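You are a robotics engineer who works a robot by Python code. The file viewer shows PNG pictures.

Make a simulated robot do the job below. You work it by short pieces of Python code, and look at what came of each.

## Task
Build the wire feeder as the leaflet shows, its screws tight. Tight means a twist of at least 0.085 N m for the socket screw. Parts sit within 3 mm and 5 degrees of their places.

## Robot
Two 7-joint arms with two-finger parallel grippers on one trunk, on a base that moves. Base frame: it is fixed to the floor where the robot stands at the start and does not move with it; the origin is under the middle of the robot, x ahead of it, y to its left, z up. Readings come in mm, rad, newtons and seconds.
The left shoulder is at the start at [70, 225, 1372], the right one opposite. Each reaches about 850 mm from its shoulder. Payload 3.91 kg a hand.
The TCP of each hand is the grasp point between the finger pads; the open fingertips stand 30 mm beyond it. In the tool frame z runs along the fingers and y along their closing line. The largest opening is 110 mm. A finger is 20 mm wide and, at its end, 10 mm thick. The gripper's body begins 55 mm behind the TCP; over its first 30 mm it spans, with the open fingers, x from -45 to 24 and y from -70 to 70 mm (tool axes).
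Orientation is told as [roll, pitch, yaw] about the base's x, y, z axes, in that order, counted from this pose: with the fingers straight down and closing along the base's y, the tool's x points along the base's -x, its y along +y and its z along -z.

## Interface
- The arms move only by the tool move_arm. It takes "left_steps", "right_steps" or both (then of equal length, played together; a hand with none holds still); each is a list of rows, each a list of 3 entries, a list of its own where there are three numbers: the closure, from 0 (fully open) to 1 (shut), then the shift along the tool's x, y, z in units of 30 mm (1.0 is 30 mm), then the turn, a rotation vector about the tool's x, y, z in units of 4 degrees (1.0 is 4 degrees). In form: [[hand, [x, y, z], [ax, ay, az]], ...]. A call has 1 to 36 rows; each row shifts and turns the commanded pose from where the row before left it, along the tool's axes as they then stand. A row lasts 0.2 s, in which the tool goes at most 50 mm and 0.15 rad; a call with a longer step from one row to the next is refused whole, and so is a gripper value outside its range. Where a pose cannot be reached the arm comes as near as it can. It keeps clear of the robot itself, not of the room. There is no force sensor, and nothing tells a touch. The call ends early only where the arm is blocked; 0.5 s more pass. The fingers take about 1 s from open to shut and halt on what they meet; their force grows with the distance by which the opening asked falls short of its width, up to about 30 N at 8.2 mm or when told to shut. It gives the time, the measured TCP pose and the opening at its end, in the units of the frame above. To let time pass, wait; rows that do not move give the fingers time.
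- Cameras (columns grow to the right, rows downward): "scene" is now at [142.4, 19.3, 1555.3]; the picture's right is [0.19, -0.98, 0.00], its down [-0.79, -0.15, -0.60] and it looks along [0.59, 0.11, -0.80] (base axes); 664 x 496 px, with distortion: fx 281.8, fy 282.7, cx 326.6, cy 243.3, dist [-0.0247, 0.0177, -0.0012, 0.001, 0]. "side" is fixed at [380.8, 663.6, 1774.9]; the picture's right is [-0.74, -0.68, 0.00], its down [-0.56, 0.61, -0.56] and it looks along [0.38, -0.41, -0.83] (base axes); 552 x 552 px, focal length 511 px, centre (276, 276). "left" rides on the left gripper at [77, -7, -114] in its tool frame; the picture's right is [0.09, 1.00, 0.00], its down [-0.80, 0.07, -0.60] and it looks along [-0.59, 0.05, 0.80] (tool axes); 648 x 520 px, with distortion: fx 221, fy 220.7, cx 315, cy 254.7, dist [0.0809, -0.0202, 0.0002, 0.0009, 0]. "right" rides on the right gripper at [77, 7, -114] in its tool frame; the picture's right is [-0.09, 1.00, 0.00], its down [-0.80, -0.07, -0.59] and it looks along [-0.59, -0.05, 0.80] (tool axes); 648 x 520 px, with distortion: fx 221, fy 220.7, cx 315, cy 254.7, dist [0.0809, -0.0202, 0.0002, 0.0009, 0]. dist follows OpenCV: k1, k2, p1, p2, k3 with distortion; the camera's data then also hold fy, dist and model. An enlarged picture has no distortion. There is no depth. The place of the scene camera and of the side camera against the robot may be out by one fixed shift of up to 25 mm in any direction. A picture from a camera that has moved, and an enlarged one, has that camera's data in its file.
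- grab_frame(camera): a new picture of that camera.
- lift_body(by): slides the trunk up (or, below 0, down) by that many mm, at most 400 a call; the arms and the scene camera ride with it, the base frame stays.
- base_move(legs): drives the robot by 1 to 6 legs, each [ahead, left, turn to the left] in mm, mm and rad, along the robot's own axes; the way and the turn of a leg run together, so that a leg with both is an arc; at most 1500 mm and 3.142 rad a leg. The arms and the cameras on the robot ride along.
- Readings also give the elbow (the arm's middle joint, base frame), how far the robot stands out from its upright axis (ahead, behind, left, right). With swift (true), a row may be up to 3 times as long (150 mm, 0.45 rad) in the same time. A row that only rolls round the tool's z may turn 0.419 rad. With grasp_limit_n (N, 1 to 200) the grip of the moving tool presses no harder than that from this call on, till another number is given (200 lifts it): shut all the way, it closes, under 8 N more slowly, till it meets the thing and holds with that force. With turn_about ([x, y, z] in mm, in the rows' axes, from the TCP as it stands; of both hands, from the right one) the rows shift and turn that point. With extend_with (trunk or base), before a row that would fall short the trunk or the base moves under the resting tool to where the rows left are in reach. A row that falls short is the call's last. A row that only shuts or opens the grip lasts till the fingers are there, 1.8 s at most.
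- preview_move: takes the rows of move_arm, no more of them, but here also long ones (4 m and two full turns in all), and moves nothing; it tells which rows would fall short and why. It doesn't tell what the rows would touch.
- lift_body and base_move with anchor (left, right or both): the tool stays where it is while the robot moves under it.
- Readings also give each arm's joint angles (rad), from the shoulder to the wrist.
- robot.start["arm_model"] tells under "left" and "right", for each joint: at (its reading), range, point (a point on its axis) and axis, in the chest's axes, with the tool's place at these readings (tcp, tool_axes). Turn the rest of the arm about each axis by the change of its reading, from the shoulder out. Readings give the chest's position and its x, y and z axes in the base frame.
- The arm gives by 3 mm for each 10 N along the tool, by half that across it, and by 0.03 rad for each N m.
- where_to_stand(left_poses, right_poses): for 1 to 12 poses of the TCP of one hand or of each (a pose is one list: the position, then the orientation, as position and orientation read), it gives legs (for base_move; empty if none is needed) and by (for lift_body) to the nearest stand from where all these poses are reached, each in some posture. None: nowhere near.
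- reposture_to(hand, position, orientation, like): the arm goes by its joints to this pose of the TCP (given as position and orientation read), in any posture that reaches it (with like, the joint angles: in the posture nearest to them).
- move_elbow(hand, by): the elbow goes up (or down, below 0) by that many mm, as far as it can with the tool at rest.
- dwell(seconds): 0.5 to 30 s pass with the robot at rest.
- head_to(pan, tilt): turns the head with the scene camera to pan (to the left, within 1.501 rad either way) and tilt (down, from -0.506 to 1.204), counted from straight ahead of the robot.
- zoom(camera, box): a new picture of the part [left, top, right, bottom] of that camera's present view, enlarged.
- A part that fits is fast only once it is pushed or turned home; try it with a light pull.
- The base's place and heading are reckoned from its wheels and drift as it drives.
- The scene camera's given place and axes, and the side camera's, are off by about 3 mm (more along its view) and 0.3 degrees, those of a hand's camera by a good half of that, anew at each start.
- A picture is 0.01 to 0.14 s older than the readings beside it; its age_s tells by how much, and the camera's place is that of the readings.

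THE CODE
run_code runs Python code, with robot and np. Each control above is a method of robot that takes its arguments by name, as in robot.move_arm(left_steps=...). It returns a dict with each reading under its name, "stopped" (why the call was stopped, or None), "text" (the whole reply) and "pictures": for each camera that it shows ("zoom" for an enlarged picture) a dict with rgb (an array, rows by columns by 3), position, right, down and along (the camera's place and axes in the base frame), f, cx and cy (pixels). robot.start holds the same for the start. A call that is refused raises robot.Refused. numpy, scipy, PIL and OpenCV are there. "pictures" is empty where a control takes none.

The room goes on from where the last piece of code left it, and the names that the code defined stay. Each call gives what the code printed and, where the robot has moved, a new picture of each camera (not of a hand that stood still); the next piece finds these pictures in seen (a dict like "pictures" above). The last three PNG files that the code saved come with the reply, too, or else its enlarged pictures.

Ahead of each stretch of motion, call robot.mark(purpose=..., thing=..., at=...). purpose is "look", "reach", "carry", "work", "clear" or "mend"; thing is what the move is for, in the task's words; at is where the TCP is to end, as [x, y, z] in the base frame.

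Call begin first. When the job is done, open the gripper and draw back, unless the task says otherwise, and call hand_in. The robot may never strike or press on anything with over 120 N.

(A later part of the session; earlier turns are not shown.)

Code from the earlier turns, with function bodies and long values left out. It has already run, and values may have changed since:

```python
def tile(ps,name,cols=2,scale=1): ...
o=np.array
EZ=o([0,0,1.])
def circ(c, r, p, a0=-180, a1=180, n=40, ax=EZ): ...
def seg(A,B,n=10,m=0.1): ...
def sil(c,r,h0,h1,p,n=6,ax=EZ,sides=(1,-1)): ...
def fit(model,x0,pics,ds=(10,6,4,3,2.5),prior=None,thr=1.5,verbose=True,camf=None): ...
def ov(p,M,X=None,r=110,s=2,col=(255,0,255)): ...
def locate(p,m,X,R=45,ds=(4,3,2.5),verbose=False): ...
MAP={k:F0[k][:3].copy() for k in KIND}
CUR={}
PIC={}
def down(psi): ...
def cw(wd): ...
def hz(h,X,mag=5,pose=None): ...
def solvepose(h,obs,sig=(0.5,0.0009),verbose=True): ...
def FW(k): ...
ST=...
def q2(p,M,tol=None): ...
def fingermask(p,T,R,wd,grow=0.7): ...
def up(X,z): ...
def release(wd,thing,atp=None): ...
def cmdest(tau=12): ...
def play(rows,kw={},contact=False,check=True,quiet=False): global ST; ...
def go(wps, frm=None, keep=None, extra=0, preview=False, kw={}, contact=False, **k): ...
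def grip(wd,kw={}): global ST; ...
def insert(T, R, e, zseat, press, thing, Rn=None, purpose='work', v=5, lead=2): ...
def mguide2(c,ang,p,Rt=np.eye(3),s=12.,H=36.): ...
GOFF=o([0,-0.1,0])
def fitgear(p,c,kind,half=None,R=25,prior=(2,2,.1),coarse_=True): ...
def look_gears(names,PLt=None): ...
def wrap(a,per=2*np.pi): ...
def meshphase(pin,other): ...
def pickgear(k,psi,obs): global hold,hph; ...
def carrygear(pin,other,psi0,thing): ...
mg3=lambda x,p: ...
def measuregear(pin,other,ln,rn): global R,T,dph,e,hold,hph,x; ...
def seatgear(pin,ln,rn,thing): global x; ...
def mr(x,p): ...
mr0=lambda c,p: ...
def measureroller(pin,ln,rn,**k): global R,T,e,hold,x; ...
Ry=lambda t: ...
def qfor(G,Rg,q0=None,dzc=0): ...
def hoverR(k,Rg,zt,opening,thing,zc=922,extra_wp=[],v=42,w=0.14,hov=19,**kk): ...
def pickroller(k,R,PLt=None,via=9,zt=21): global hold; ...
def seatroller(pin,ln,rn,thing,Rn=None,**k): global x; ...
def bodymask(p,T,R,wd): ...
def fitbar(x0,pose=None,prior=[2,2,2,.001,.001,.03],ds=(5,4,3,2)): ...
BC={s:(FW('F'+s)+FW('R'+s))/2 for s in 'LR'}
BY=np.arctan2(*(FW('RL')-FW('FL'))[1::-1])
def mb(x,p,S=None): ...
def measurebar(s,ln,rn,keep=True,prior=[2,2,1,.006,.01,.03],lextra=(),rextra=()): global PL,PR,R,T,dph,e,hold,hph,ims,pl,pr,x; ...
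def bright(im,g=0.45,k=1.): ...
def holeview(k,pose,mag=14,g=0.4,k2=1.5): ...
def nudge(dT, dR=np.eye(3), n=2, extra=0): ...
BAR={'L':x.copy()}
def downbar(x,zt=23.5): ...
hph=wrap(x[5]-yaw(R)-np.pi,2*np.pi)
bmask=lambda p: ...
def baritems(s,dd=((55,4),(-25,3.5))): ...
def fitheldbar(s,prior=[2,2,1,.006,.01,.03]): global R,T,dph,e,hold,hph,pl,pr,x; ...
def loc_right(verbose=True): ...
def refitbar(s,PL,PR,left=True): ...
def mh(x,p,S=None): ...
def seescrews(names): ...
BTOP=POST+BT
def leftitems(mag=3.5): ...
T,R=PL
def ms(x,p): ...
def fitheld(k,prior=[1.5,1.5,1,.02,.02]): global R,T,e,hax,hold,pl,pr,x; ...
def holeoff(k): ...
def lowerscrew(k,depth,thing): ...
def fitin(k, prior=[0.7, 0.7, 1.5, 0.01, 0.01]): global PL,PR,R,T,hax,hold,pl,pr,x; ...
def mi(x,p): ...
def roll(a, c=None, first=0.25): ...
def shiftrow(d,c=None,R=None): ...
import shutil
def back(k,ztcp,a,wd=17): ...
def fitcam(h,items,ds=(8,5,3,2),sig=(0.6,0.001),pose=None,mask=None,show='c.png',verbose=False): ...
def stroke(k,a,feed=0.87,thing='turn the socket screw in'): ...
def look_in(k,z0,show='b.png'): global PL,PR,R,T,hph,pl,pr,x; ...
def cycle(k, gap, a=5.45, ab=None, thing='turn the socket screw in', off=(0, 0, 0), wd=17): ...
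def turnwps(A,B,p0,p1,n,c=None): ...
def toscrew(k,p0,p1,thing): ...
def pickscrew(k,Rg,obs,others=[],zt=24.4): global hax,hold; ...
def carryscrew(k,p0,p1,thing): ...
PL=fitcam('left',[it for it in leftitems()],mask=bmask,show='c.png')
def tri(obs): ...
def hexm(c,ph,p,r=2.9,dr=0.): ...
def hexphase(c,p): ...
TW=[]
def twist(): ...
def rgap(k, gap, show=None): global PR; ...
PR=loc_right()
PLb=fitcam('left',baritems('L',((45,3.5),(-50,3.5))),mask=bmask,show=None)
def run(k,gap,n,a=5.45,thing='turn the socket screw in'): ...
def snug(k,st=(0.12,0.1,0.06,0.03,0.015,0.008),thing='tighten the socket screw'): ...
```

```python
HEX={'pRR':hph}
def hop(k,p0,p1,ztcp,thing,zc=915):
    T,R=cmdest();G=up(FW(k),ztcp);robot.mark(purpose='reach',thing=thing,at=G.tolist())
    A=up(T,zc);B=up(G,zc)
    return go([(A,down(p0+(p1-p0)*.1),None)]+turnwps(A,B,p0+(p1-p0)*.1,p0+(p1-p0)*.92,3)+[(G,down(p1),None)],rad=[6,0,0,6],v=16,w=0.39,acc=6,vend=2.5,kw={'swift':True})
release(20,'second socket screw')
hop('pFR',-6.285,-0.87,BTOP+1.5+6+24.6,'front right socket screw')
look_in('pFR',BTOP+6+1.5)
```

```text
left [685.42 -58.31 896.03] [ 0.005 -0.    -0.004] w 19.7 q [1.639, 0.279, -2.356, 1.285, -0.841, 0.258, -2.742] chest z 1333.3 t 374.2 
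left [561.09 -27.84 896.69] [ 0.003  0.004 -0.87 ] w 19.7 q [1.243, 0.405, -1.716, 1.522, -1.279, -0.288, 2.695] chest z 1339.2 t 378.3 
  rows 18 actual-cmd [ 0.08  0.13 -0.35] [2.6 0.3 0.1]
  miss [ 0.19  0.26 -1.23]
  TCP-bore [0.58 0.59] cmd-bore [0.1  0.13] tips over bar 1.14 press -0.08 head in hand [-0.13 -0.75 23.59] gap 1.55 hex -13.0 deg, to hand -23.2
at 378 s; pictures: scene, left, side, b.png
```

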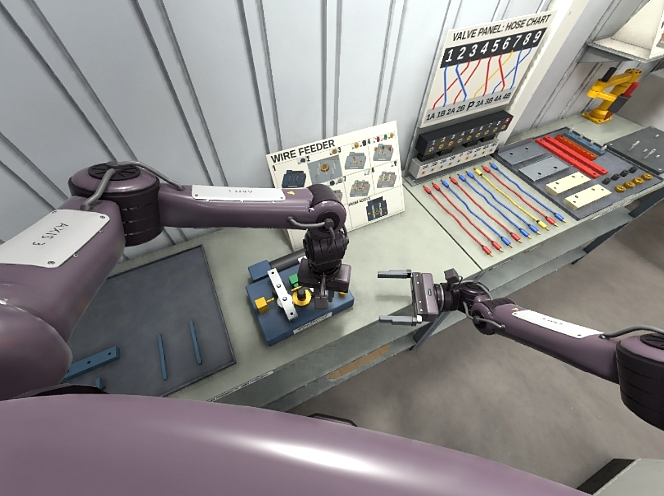

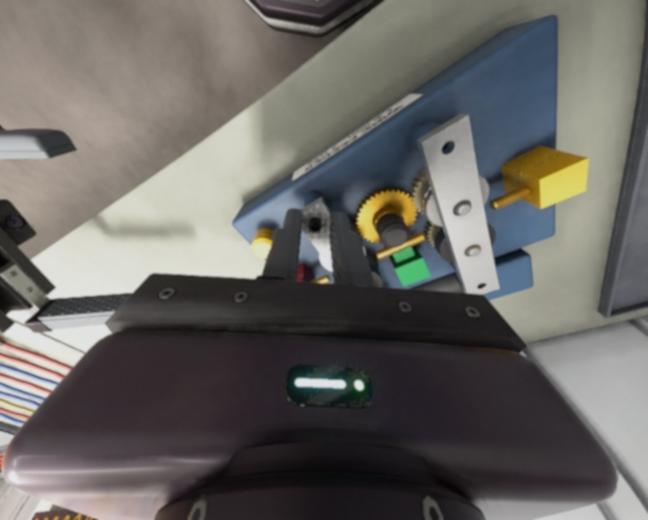

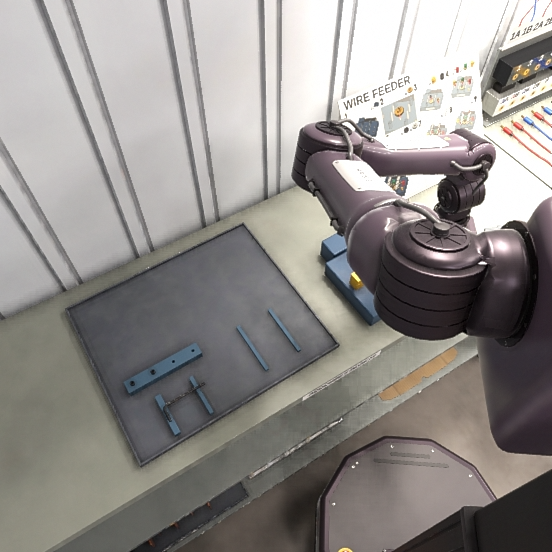

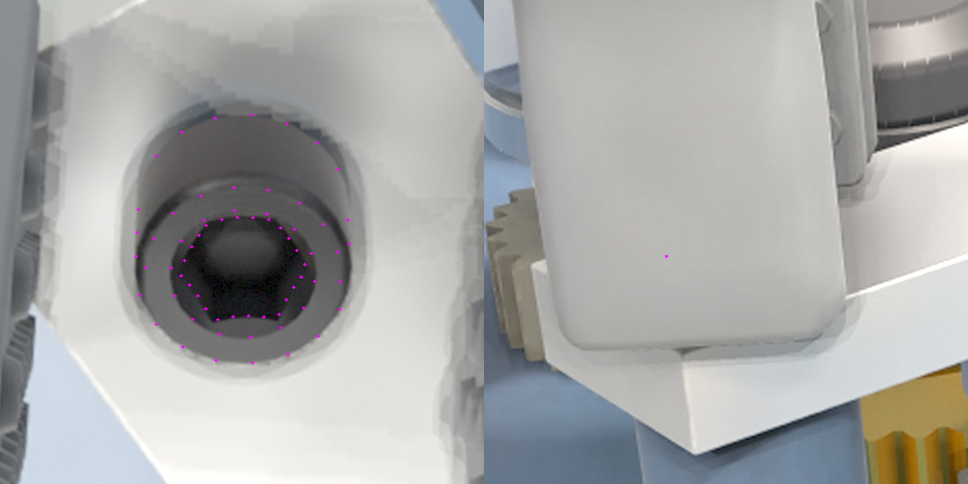

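```python
robot.mark(purpose='work',thing='front right socket screw: try the hold of the pads',at=T.tolist())
z0=T[2]
play([[1.,[0,0,0],[0,0,0]]]+[[1.,[0,0,5.5/3/30],[0,0,0]]]*3,contact=True)
look_in('pFR',BTOP+6+1.5);print('slid %.2f'%(z0-T[2]))
```

```text
left [560.4  -28.46 897.73] [ 0.004  0.003 -0.87 ] w 9.0 q [1.243, 0.396, -1.716, 1.511, -1.283, -0.286, 2.691] chest z 1339.7 t 379.8 
  rows 4 actual-cmd [-0.6  -0.51  6.19] [ 2.5 -0.5  0.2]
  TCP-bore [-0.07  0.01] cmd-bore [0.1  0.15] tips over bar 1.57 press 5.85 head in hand [-0.1   0.03 23.78] gap 1.79 hex -12.0 deg, to hand -22.2
slid -0.43
at 380 s; pictures: scene, left, side, b.png
```

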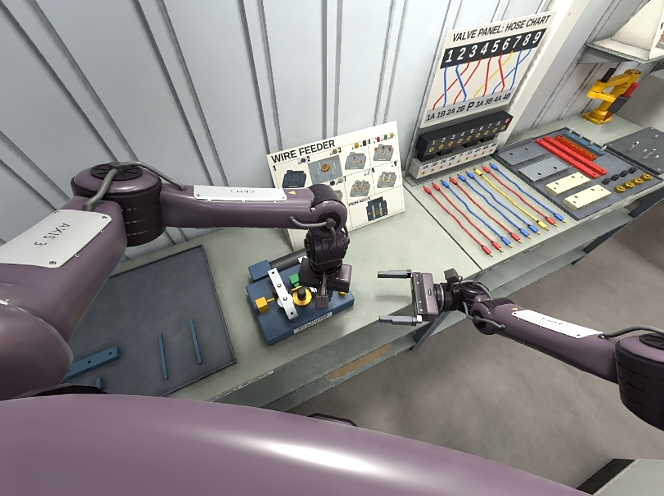

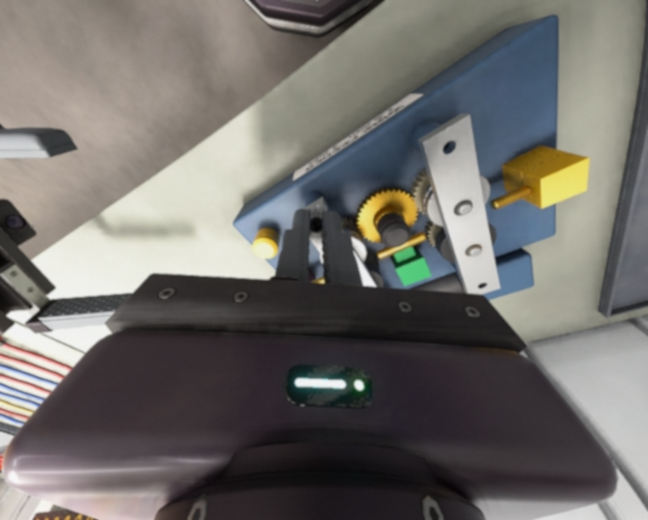

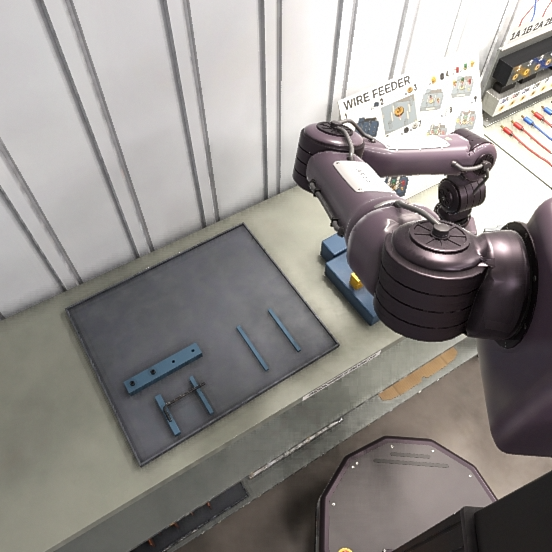

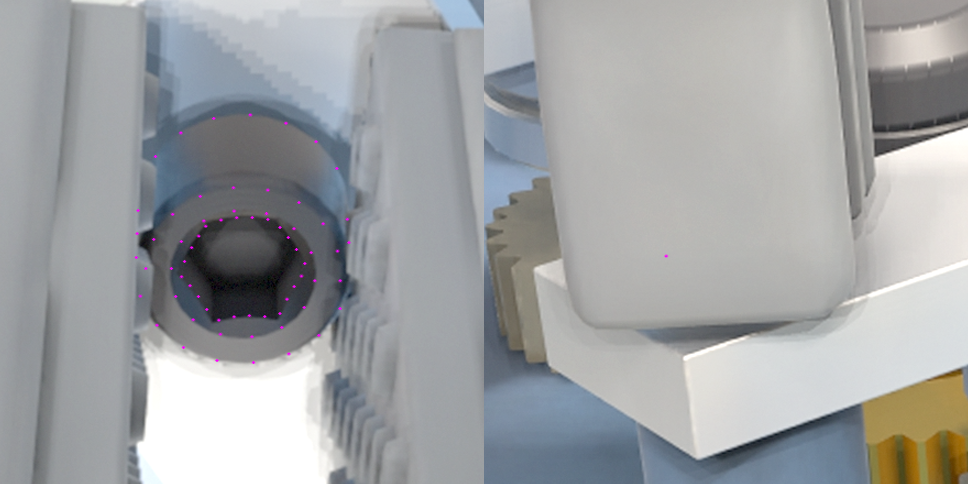

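```python
z1=T[2]
play([[1.,[0,0,2.1/30],[0,0,0]]]*2,contact=True)
look_in('pFR',BTOP+6+1.5);print('slid %.2f'%(z1-T[2]))
```

```text
left [560.01 -27.47 895.47] [ 0.003  0.002 -0.871] w 9.1 q [1.239, 0.396, -1.716, 1.506, -1.278, -0.288, 2.684] chest z 1337.7 t 380.4 
  rows 2 actual-cmd [-0.99  0.47  8.13] [ 1.  -0.9 -1.1]
  TCP-bore [0.11 0.04] cmd-bore [0.1  0.15] tips over bar 0.24 press 8.72 head in hand [ 0.04  0.01 22.73] gap 1.51 hex -7.0 deg, to hand -17.1
slid 1.33
at 380 s; pictures: scene, side, b.png
```

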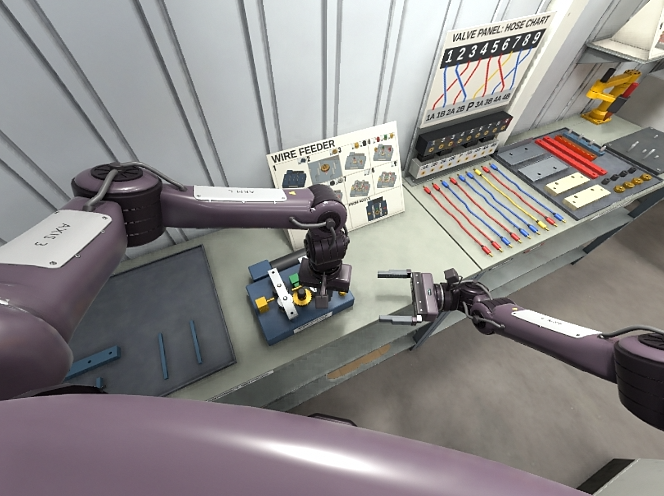

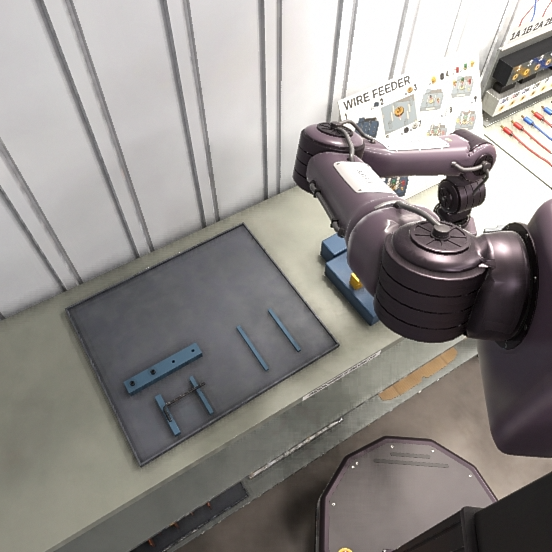

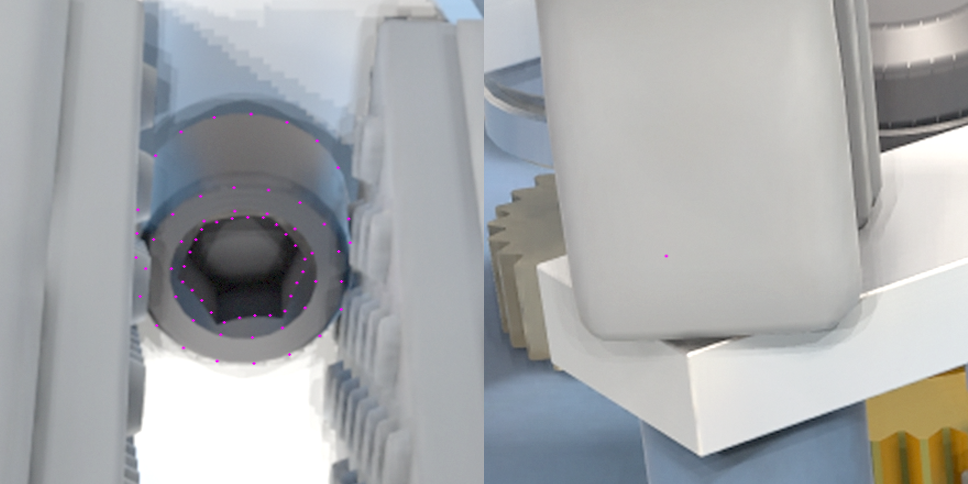

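```python
PR=loc_right();c=up(FW('pFR'),BTOP)
p=hz('right',c-R[:,1]*10,18,PR);print(R[:,1],p['position'])
wd=ST['left_width'];M=[]
for yy in(-wd/2-0.3,-wd/2-10):M.append(seg(T+R@o([10,yy,30]),T+R@o([-10,yy,30]),12,0))
q=dict(p);q['rgb']=bright(p['rgb'],.8,1.1)
pl2=hz('left',c+R[:,0]*8,9,PL)
tile([ov(q,np.vstack(M+[mb(BAR['R'],p)]),X=c-R[:,1]*10,r=300,s=1.2),ov(q,M[0][:1],X=c-R[:,1]*10,r=300,s=1.2)],'a.png');tile([pl2],'b.png',1,scale=1.5)
```

```text
pose right [-0.3   0.19  0.5  -0.5  -0.37  0.68] res [0.2 0.2 0.5 0.7 0.7 0.6 0.7 3.1]
[0.765 0.645 0.003] [ 384.085 -229.48   967.091]
at 380 s; pictures: a.png, b.png
```

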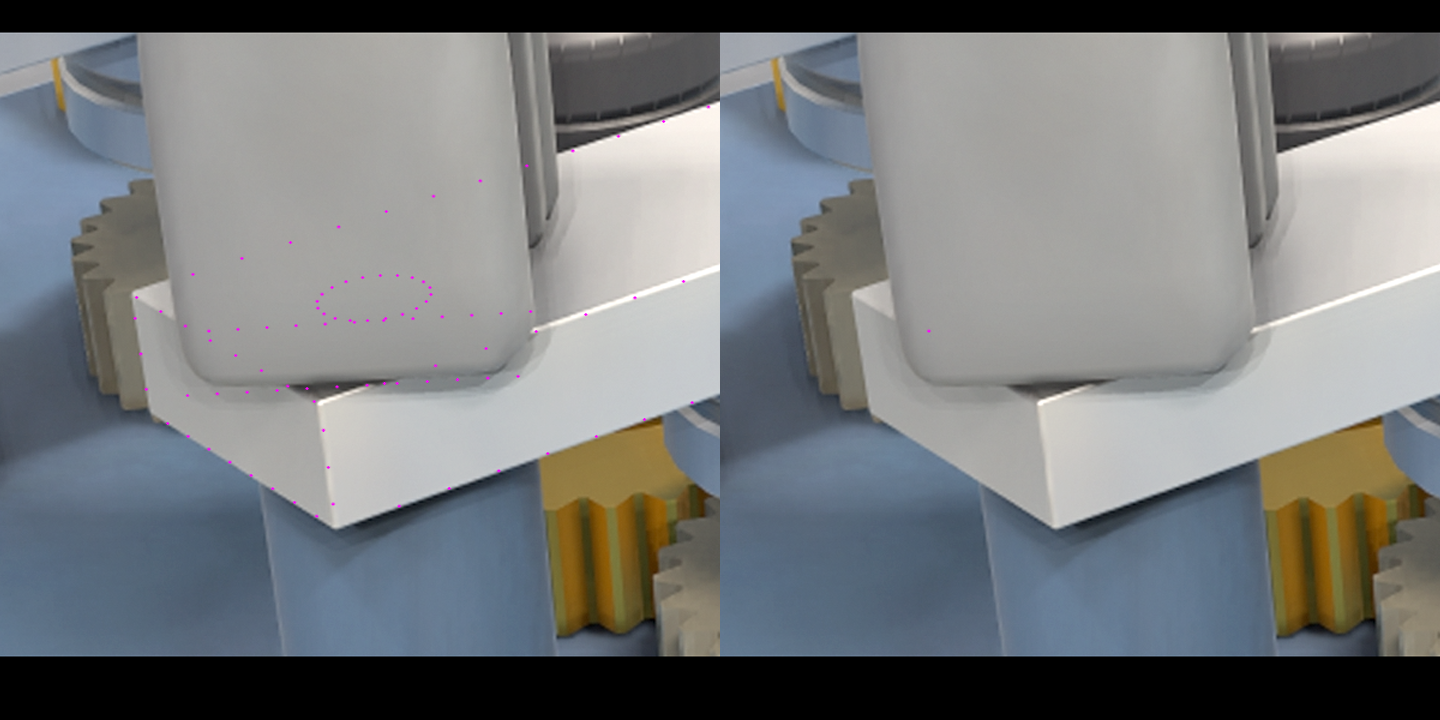

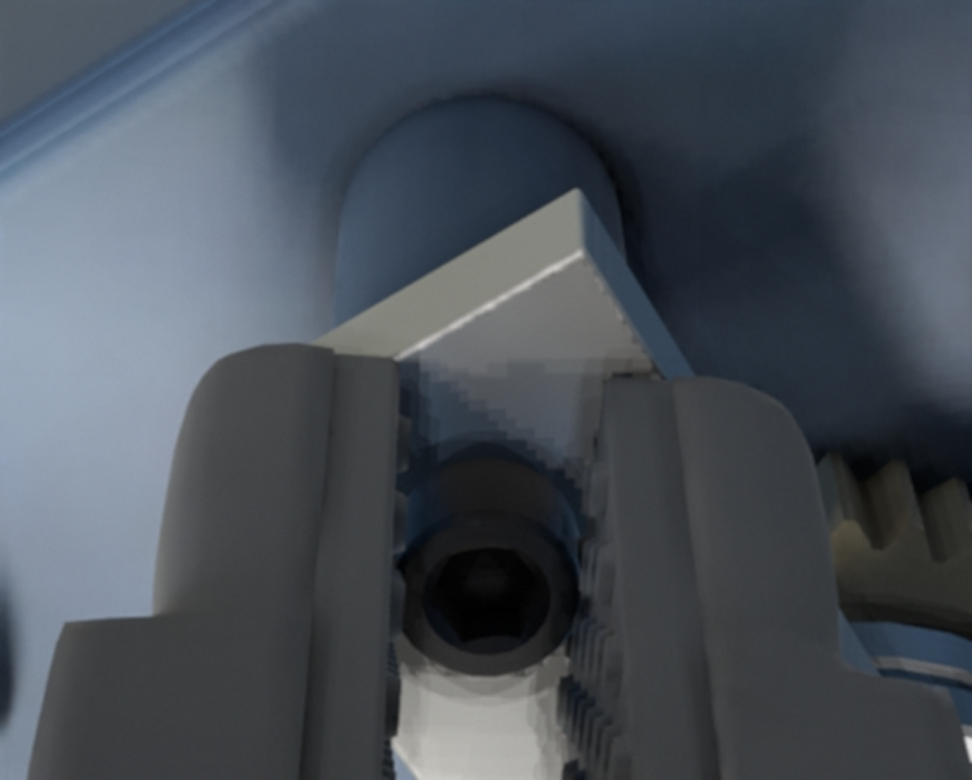

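```python
robot.mark(purpose='work',thing='turn the front right socket screw in',at=up(T,BTOP+30.8).tolist())
h0=hph;C=cmdest()[0];c=float(cw(15));zt=BTOP+30.9+0.87
rows=[[1.,[0,0,-4.2/30],[0,0,0]]]*2+[[c,[0,0,0],[0,0,0]]]+shiftrow(up(FW('pFR'),zt)-C-EZ*8.4,c)+[[1.,[0,0,0],[0,0,0]],[1.,[0,0,.87/30],[0,0,0]]]+roll(5.45,1.)
play(rows,contact=True)
look_in('pFR',BTOP+6+0.63);print('slip mod 60: %.1f'%np.degrees(wrap(hph-(h0-5.45),np.pi/3)),'wrist lag %.1f mrad'%twist())
```

```text
left [559.57 -28.21 896.37] [ 0.002 -0.001 -0.036] w 8.8 q [1.648, 0.234, -2.274, 1.623, -0.881, 0.04, -2.478] chest z 1334.5 t 385.7 
  rows 20 actual-cmd [-1.33 -0.09 -0.35] [-0.5 -1.1  0.7]
  TCP-bore [-0.55  0.42] cmd-bore [-0.   -0.02] tips over bar 1.15 press 0.25 head in hand [-0.48 -0.04 24.01] gap 1.13 hex -13.0 deg, to hand -10.9
slip mod 60: 6.3 wrist lag 0.6 mrad
at 386 s; pictures: scene, left, side, b.png
```

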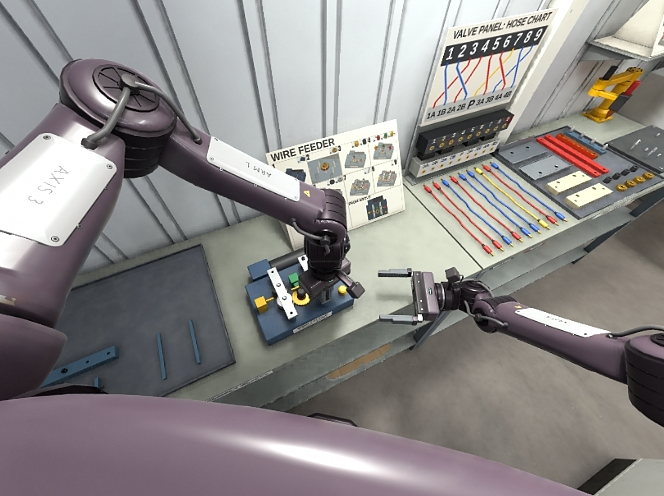

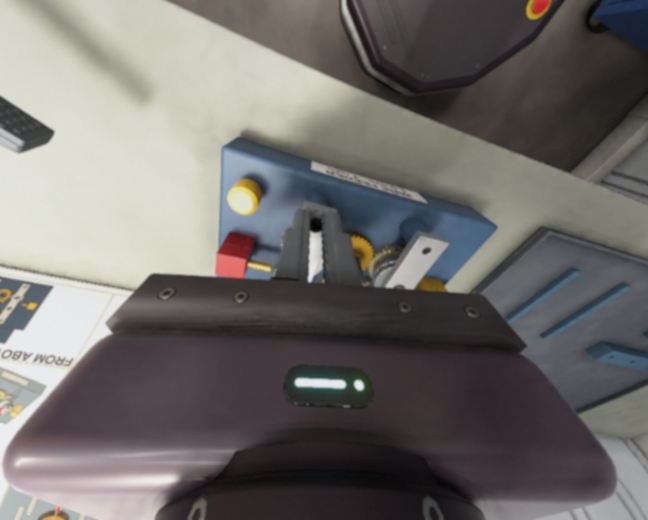

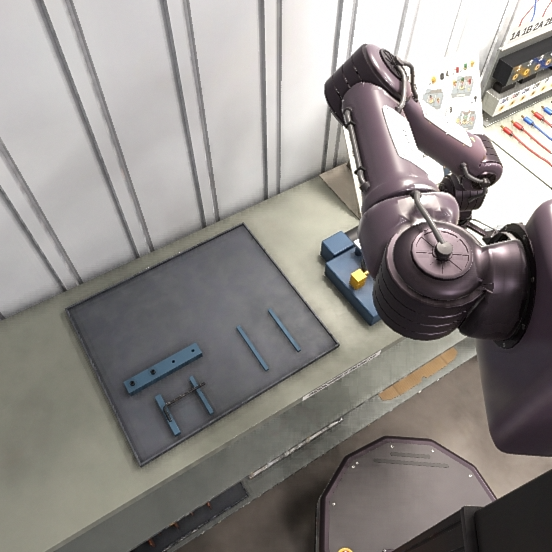

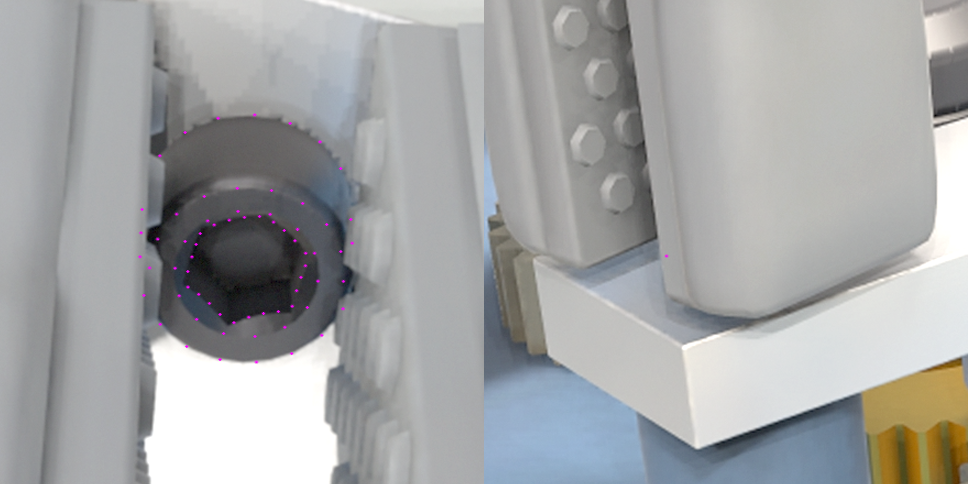

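```python
gap=run('pFR',0.65,1,thing='tighten the front right socket screw');shutil.copy('b.png','a.png')
snug('pFR',thing='tighten the front right socket screw')
```

```text
left [560.14 -27.79 896.79] [ 0.002 -0.005 -0.031] w 8.5 q [1.637, 0.23, -2.274, 1.613, -0.883, 0.031, -2.477] chest z 1336.7 t 393.5 
  rows 32 actual-cmd [-0.77  0.31  0.17] [-0.9 -4.6  5.7]
  TCP-bore [-0.26  0.24] cmd-bore [0. 0.] tips over bar 0.92 press 0.12 head in hand [-0.15 -0.1  24.54] gap 0.39 hex 3.0 deg, to hand 4.8
counted gap -0.22 right camera: 0.25 (q 0.00) slip mod 60: 28.3 wrist lag 5.7 mrad
left [560.65 -28.36 896.04] [-0.     0.    -0.363] w 8.7 q [1.679, 0.201, -2.337, 1.625, -0.82, 0.065, -2.772] chest z 1336.5 t 394.8 
  rows 6 actual-cmd [-0.25 -0.27 -0.58] [-2.2  0.2  6.9]
  TCP-bore [-0.11  0.55] cmd-bore [0. 0.] tips over bar 0.46 press -0.34 head in hand [-0.26 -0.04 24.29] gap 0.17 hex -8.0 deg, to hand 12.8
hand turned 19.1, screw turned 11.0 deg wrist lag 6.8 mrad
at 395 s; pictures: scene, left, side, a.png, b.png
```

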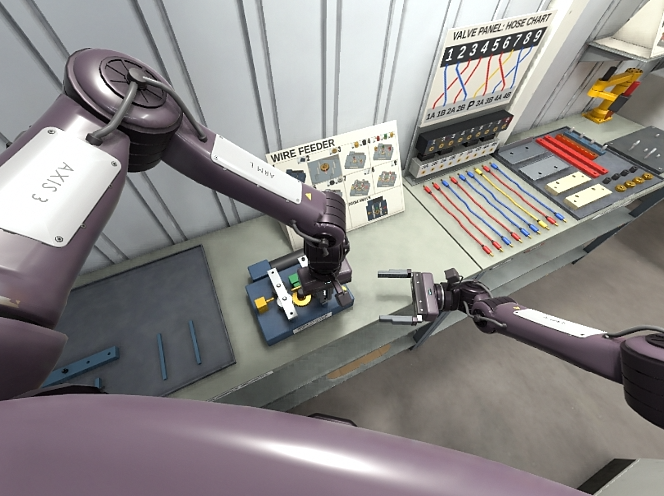

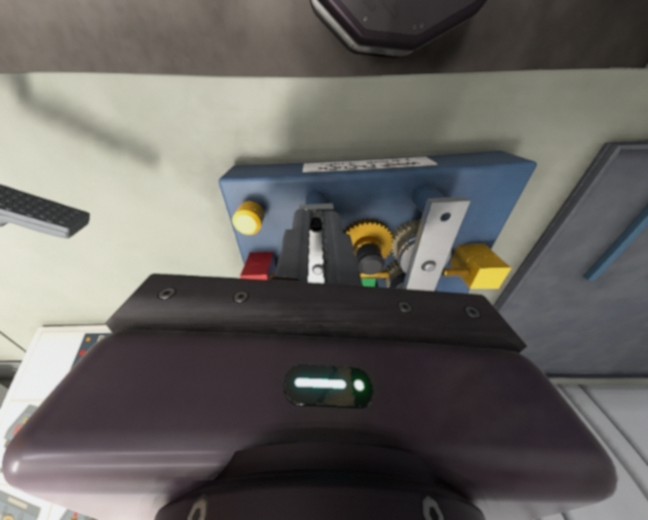

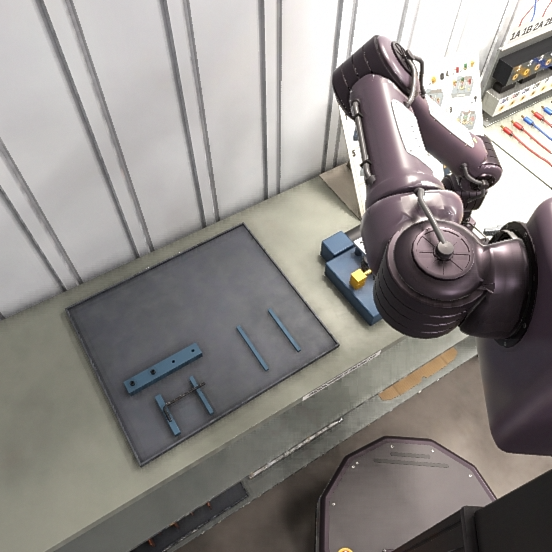

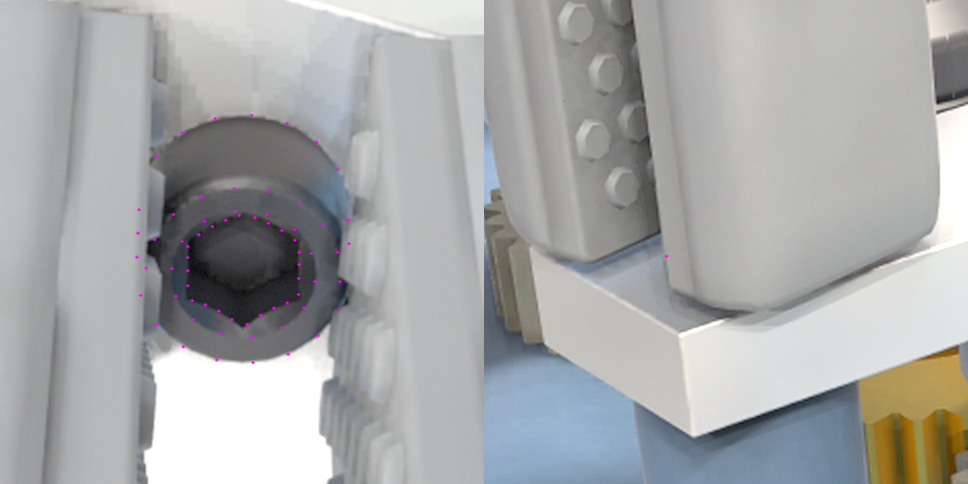

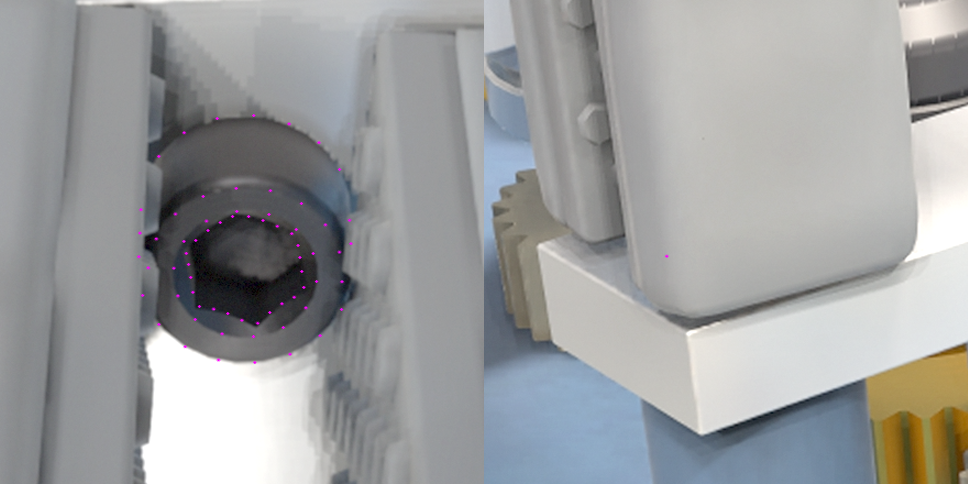

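```python
w0=twist();release(20,'front right socket screw');look_in('pFR',BTOP+6,'c.png');print('spring-back %.1f mrad'%(w0-twist()));HEX['pFR']=hph
toscrew('scr2',-6.645,-3.6,'third socket screw');Rg=down(-3.6)
obs=seescrews(['scr2','scr1'])
PR=loc_right();refitbar('R',PL,PR,left=False);refitbar('L',PL,PR,left=False)
tile([hz('right',up(FW(k),868),m,PR) for k,m in(('pFR',20),('pRR',24))],'b.png')
```

```text
left [560.48 -28.21 896.43] [ 0.001  0.001 -0.365] w 19.6 q [1.679, 0.201, -2.337, 1.625, -0.822, 0.066, -2.773] chest z 1336.6 t 395.3 
  TCP-bore [-0.23  0.6 ] cmd-bore [0. 0.] tips over bar 0.77 press -0.03 head in hand [-0.43 -0.09 24.66] gap 0.10 hex -8.0 deg, to hand 12.9
spring-back 1.8 mrad
left [833.93 536.66 848.49] [0.004 0.002 2.683] w 19.6 q [1.424, 1.772, -2.351, 1.414, -0.653, 0.157, -1.429] chest z 1340.8 t 401.4 
  rows 28 actual-cmd [0.28 0.64 0.02] [-3.2  0.3 -0.4]
  miss [ 0.66  1.12 -0.71]
   scr2 [ 0.41 -0.33  0.  ] q 0.82
   scr1 [ 0.47 -0.41  0.  ] q 0.85
  pose right [ 0.21 -0.19  0.17  0.34  0.03 -0.16] res [0.2 0.6 0.4 0.6 0.4 0.4 0.7 0.5 0.4]
  fit [622.37 -43.33 866.03   0.     0.    -0.23] inl 181/482 med 0.41
  bar R [array([-0.83, -0.56,  0.21]), array([-0.82, -0.36,  0.21])]
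  fit [642.77  43.4  866.07   0.    -0.    -0.23] inl 114/482 med 0.57
  bar L [array([-1.15, -1.2 ,  0.25]), array([-1.22, -1.36,  0.25])]
at 401 s; pictures: scene, left, side, c.png, a.png, b.png
```

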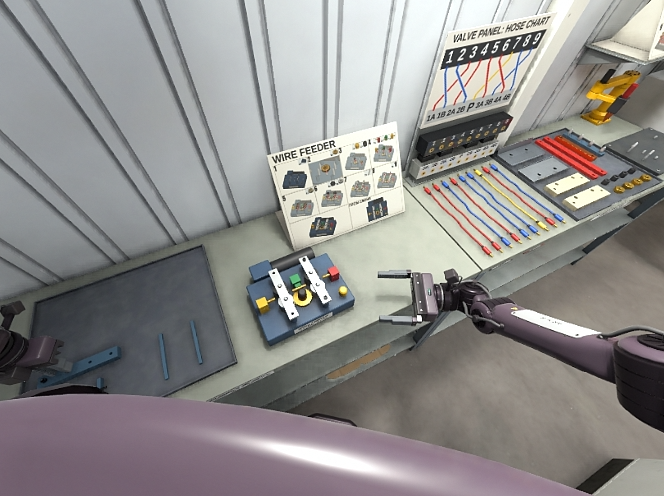

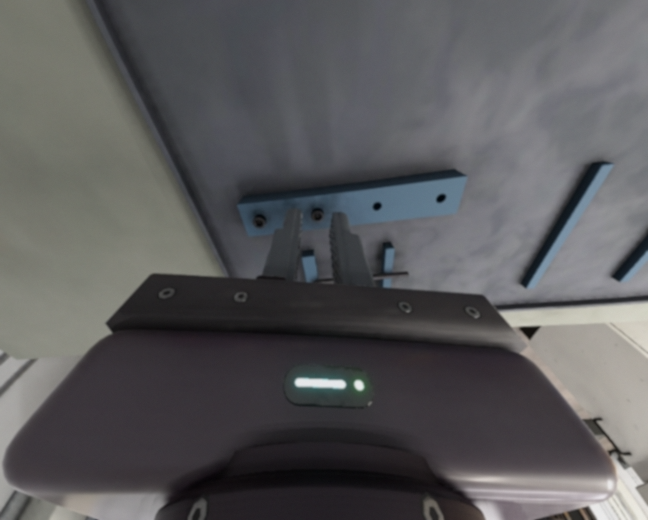

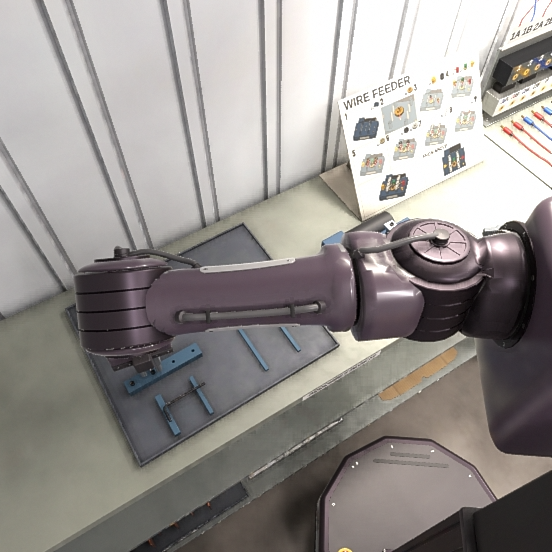

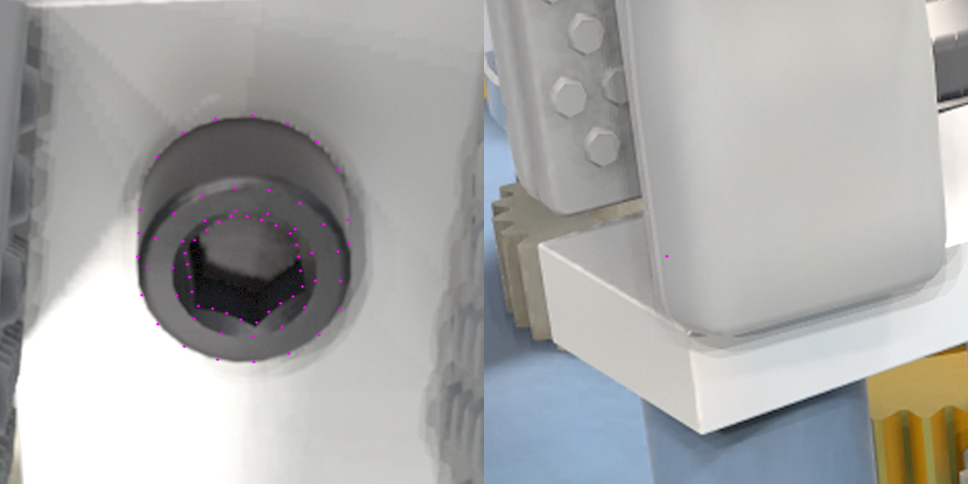

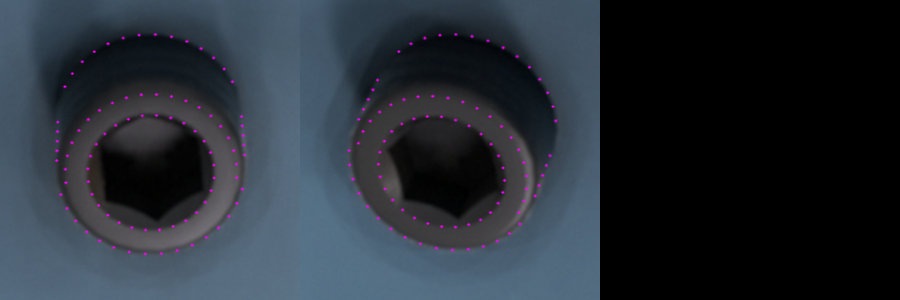

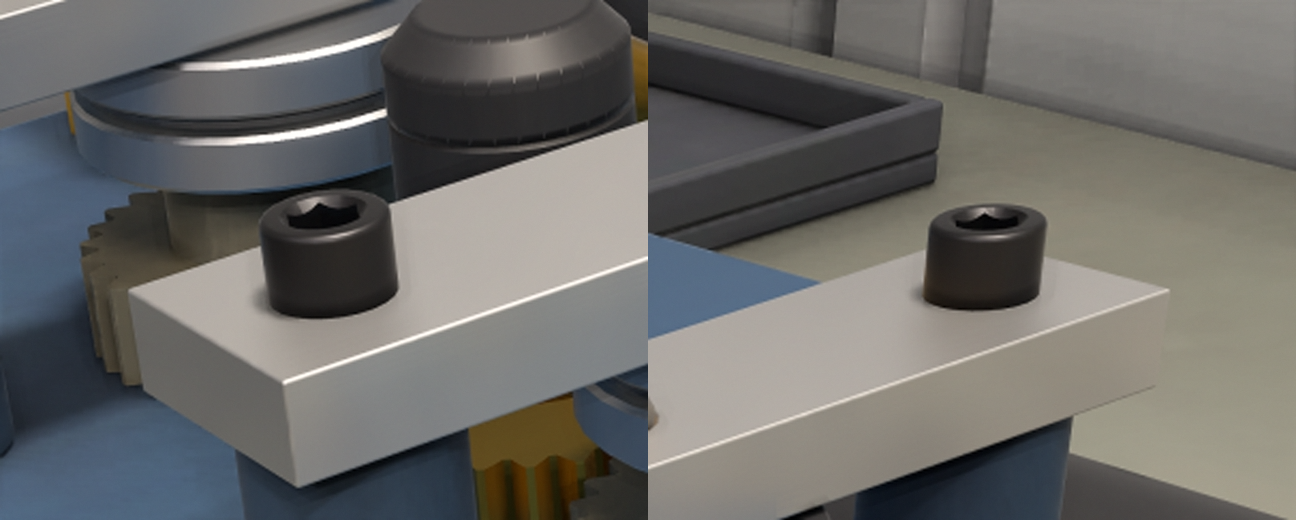

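```python
BAR['L']=np.r_[BC['L'][:2]+[-0.21,-0.185],865.7,0,0,BY-0.0029];BAR['R']=np.r_[BC['R'][:2]+[0.15,0.65],865.65,0,0,BY+0.0025]
pickscrew('scr2',Rg,obs,['scr1'],zt=25.0)
assert 7<ST['left_width']<10.5 and not ST['stopped']
carryscrew('pFL',-3.6,-0.87,'third socket screw to the front left hole')
PR=loc_right();PL=fitcam('left',leftitems(),mask=bmask,show='c.png',verbose=True)
fitheld('pFL');print([ (k,ST[k]) for k in ST if 'elbow' in k])
```

```text
pose left [-0.33  0.29  0.21  0.08  0.03  0.09] res [0.2 0.4]
left [831.29 533.64 834.49] [ 0.004 -0.     2.682] w 19.6 q [1.323, 1.702, -2.36, 1.398, -0.541, 0.183, -1.351] chest z 1343.2 t 404.4 
  rows 4 actual-cmd [-1.12 -1.    0.08] [-4.8  1.9 -1.9]
  miss [-1.97 -1.89 -0.2 ]
   scr2 [ 0.51 -0.06  0.  ] q 0.74
   scr1 [ 0.49 -0.03  0.  ] q 0.83
  pose left [-0.44  0.01  0.09 -0.02  0.04  0.01] res [0.3 0.2]
  before closing [ 1.38 -2.97 24.87]
Traceback (most recent call last):
  File "code163", line 2, in <module>
    pickscrew('scr2',Rg,obs,['scr1'],zt=25.0)
    ~~~~~~~~~^^^^^^^^^^^^^^^^^^^^^^^^^^^^^^^^
  File "code149", line 9, in pickscrew
    assert np.abs(e[:2]).max()<2 and e[2]<26.3
           ^^^^^^^^^^^^^^^^^^^^^^^^^^^^^^^^^^^
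AssertionError
at 404 s; pictures: scene, left, side, a.png
```

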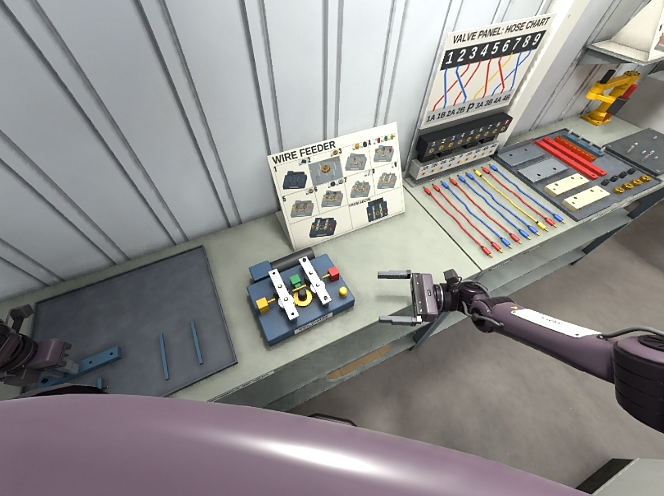

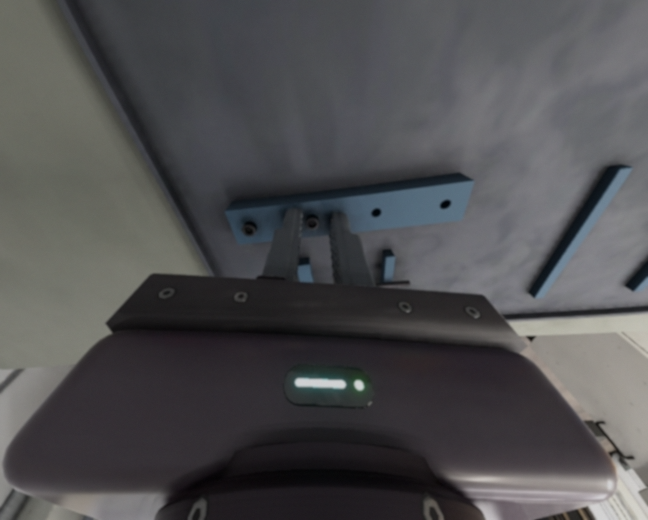

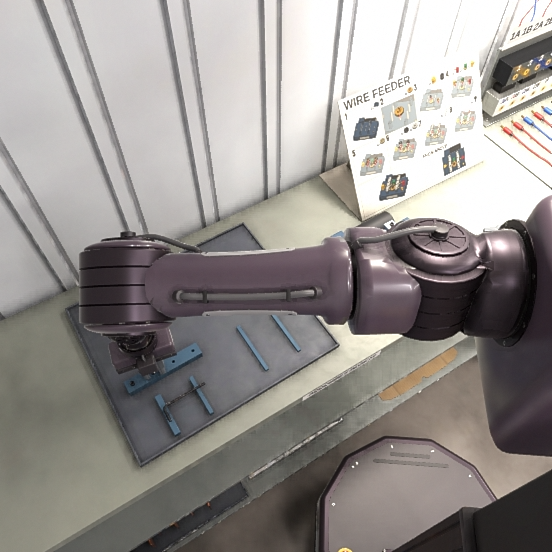

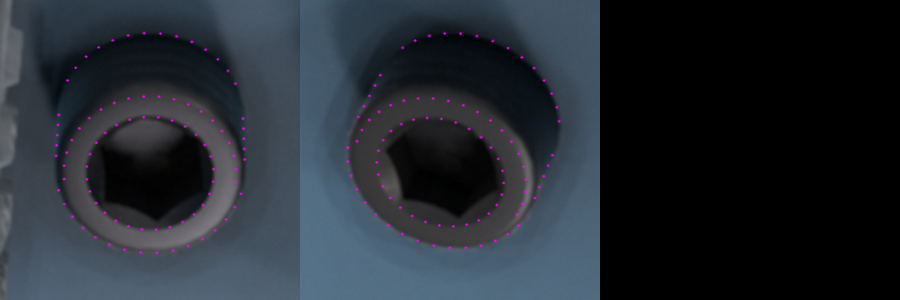

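```python
PL=solvepose('left',seescrews(['scr2','scr1']));T,R=PL
G=MAP['scr2']-Rg@(o(GOFF)+[0,0,25.0]);robot.mark(purpose='reach',thing='third socket screw',at=G.tolist())
go([(G,Rg,None)],frm=PL,keep=0.7,v=3,acc=2,extra=1)
PL=solvepose('left',seescrews(['scr2','scr1']));T,R=PL;e=R.T@(MAP['scr2']-T);print(e)
```

```text
scr2 [ 0.51 -0.06  0.  ] q 0.75
   scr1 [ 0.49 -0.03  0.  ] q 0.82
  pose left [-0.44  0.01  0.09 -0.02  0.04  0.02] res [0.3 0.2]
left [832.26 535.63 833.85] [-0.005  0.001  2.682] w 19.6 q [1.321, 1.7, -2.358, 1.395, -0.541, 0.178, -1.351] chest z 1343.2 t 405.1 
  rows 3 actual-cmd [-1.4  -0.45 -0.55] [ 0.6 -1.6 -2.5]
  miss [-1.02  0.09 -0.84]
   scr2 [0.45 0.12 0.  ] q 0.74
   scr1 [0.42 0.01 0.  ] q 0.85
  pose left [-0.33 -0.14  0.2   0.01  0.02  0.01] res [0.2 0.1]
[ 1.161 -0.626 24.365]
at 405 s; pictures: scene, side, a.png
```

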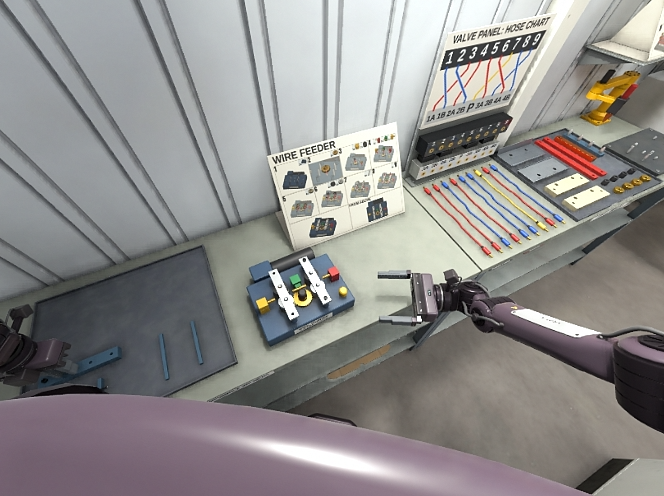

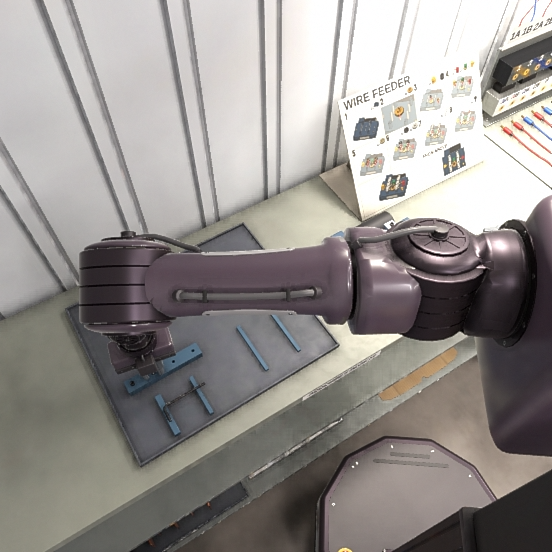

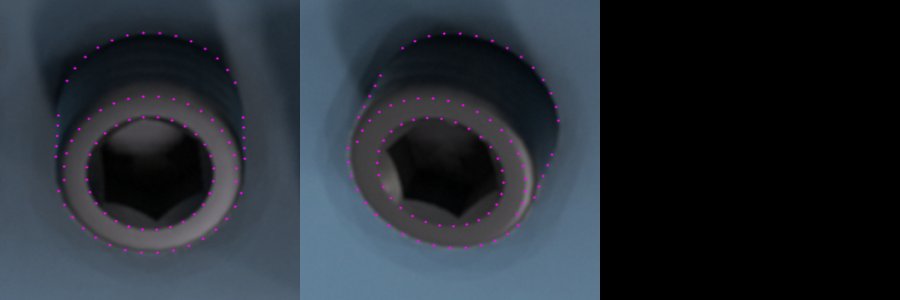

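```python
grip(0)
PL=solvepose('left',seescrews(['scr1']));T,R=PL;X=MAP['scr2']
p=fingermask(hz('left',X,9,PL),T,R,ST['left_width']);X=locate(p,mh,X,20,ds=(4,3,2));hold=R.T@(X-T);hax=R.T@EZ;print('  in hand',hold.round(2),'q %.2f'%q2(p,mh(X,p)))
assert 7<ST['left_width']<10.5 and not ST['stopped']
carryscrew('pFL',-3.6,-0.87,'third socket screw to the front left hole')
PR=loc_right();PL=fitcam('left',leftitems(),mask=bmask,show='c.png',verbose=True)
fitheld('pFL');print([ (k,ST[k]) for k in ST if 'elbow' in k])
```

```text
left [833.36 536.07 833.82] [-0.004 -0.001  2.682] w 9.0 q [1.319, 1.696, -2.36, 1.391, -0.541, 0.182, -1.349] chest z 1343.2 t 405.9 
   scr1 [0.99 0.01 0.  ] q 0.83
  pose left [-0.81 -0.15  0.27  0.03  0.05  0.11] res [0.5]
  in hand [ 0.84 -0.02 24.4 ] q 0.48
left [582.51  58.04 912.18] [-0.002 -0.004 -0.873] w 8.9 q [1.363, 0.677, -1.88, 1.874, -1.187, -0.29, 2.759] chest z 1339.7 t 412.1 
  rows 26 actual-cmd [ 0.24 -0.63 -0.42] [-3.7 -0.6 -3.1]
  miss [ 0.28 -0.79 -0.54]
  pose right [-0.23 -0.65  0.29  0.5  -0.58  0.4 ] res [0.5 0.3 0.3 0.7 0.3 0.5 0.5 0.6 0.6]
  fit [ 0.46  0.05  0.36 -0.09 -0.03  0.02] inl 67/414 med 0.29
  fit [582.45  58.54 888.06  -0.     0.  ] inl 83/194 med 0.49
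  TCP [582.97  58.08 912.54] in hand [ 0.77 -0.06 24.47] lean [-0.002  0.001] tip to bore (z: to bar top) [ 0.76 -0.96  3.24]
[('left_elbow', [734.1, 280.7, 1283.1]), ('right_elbow', [103.7, -164.4, 1164.0])]
at 412 s; pictures: scene, left, side, a.png, c.png, b.png
```

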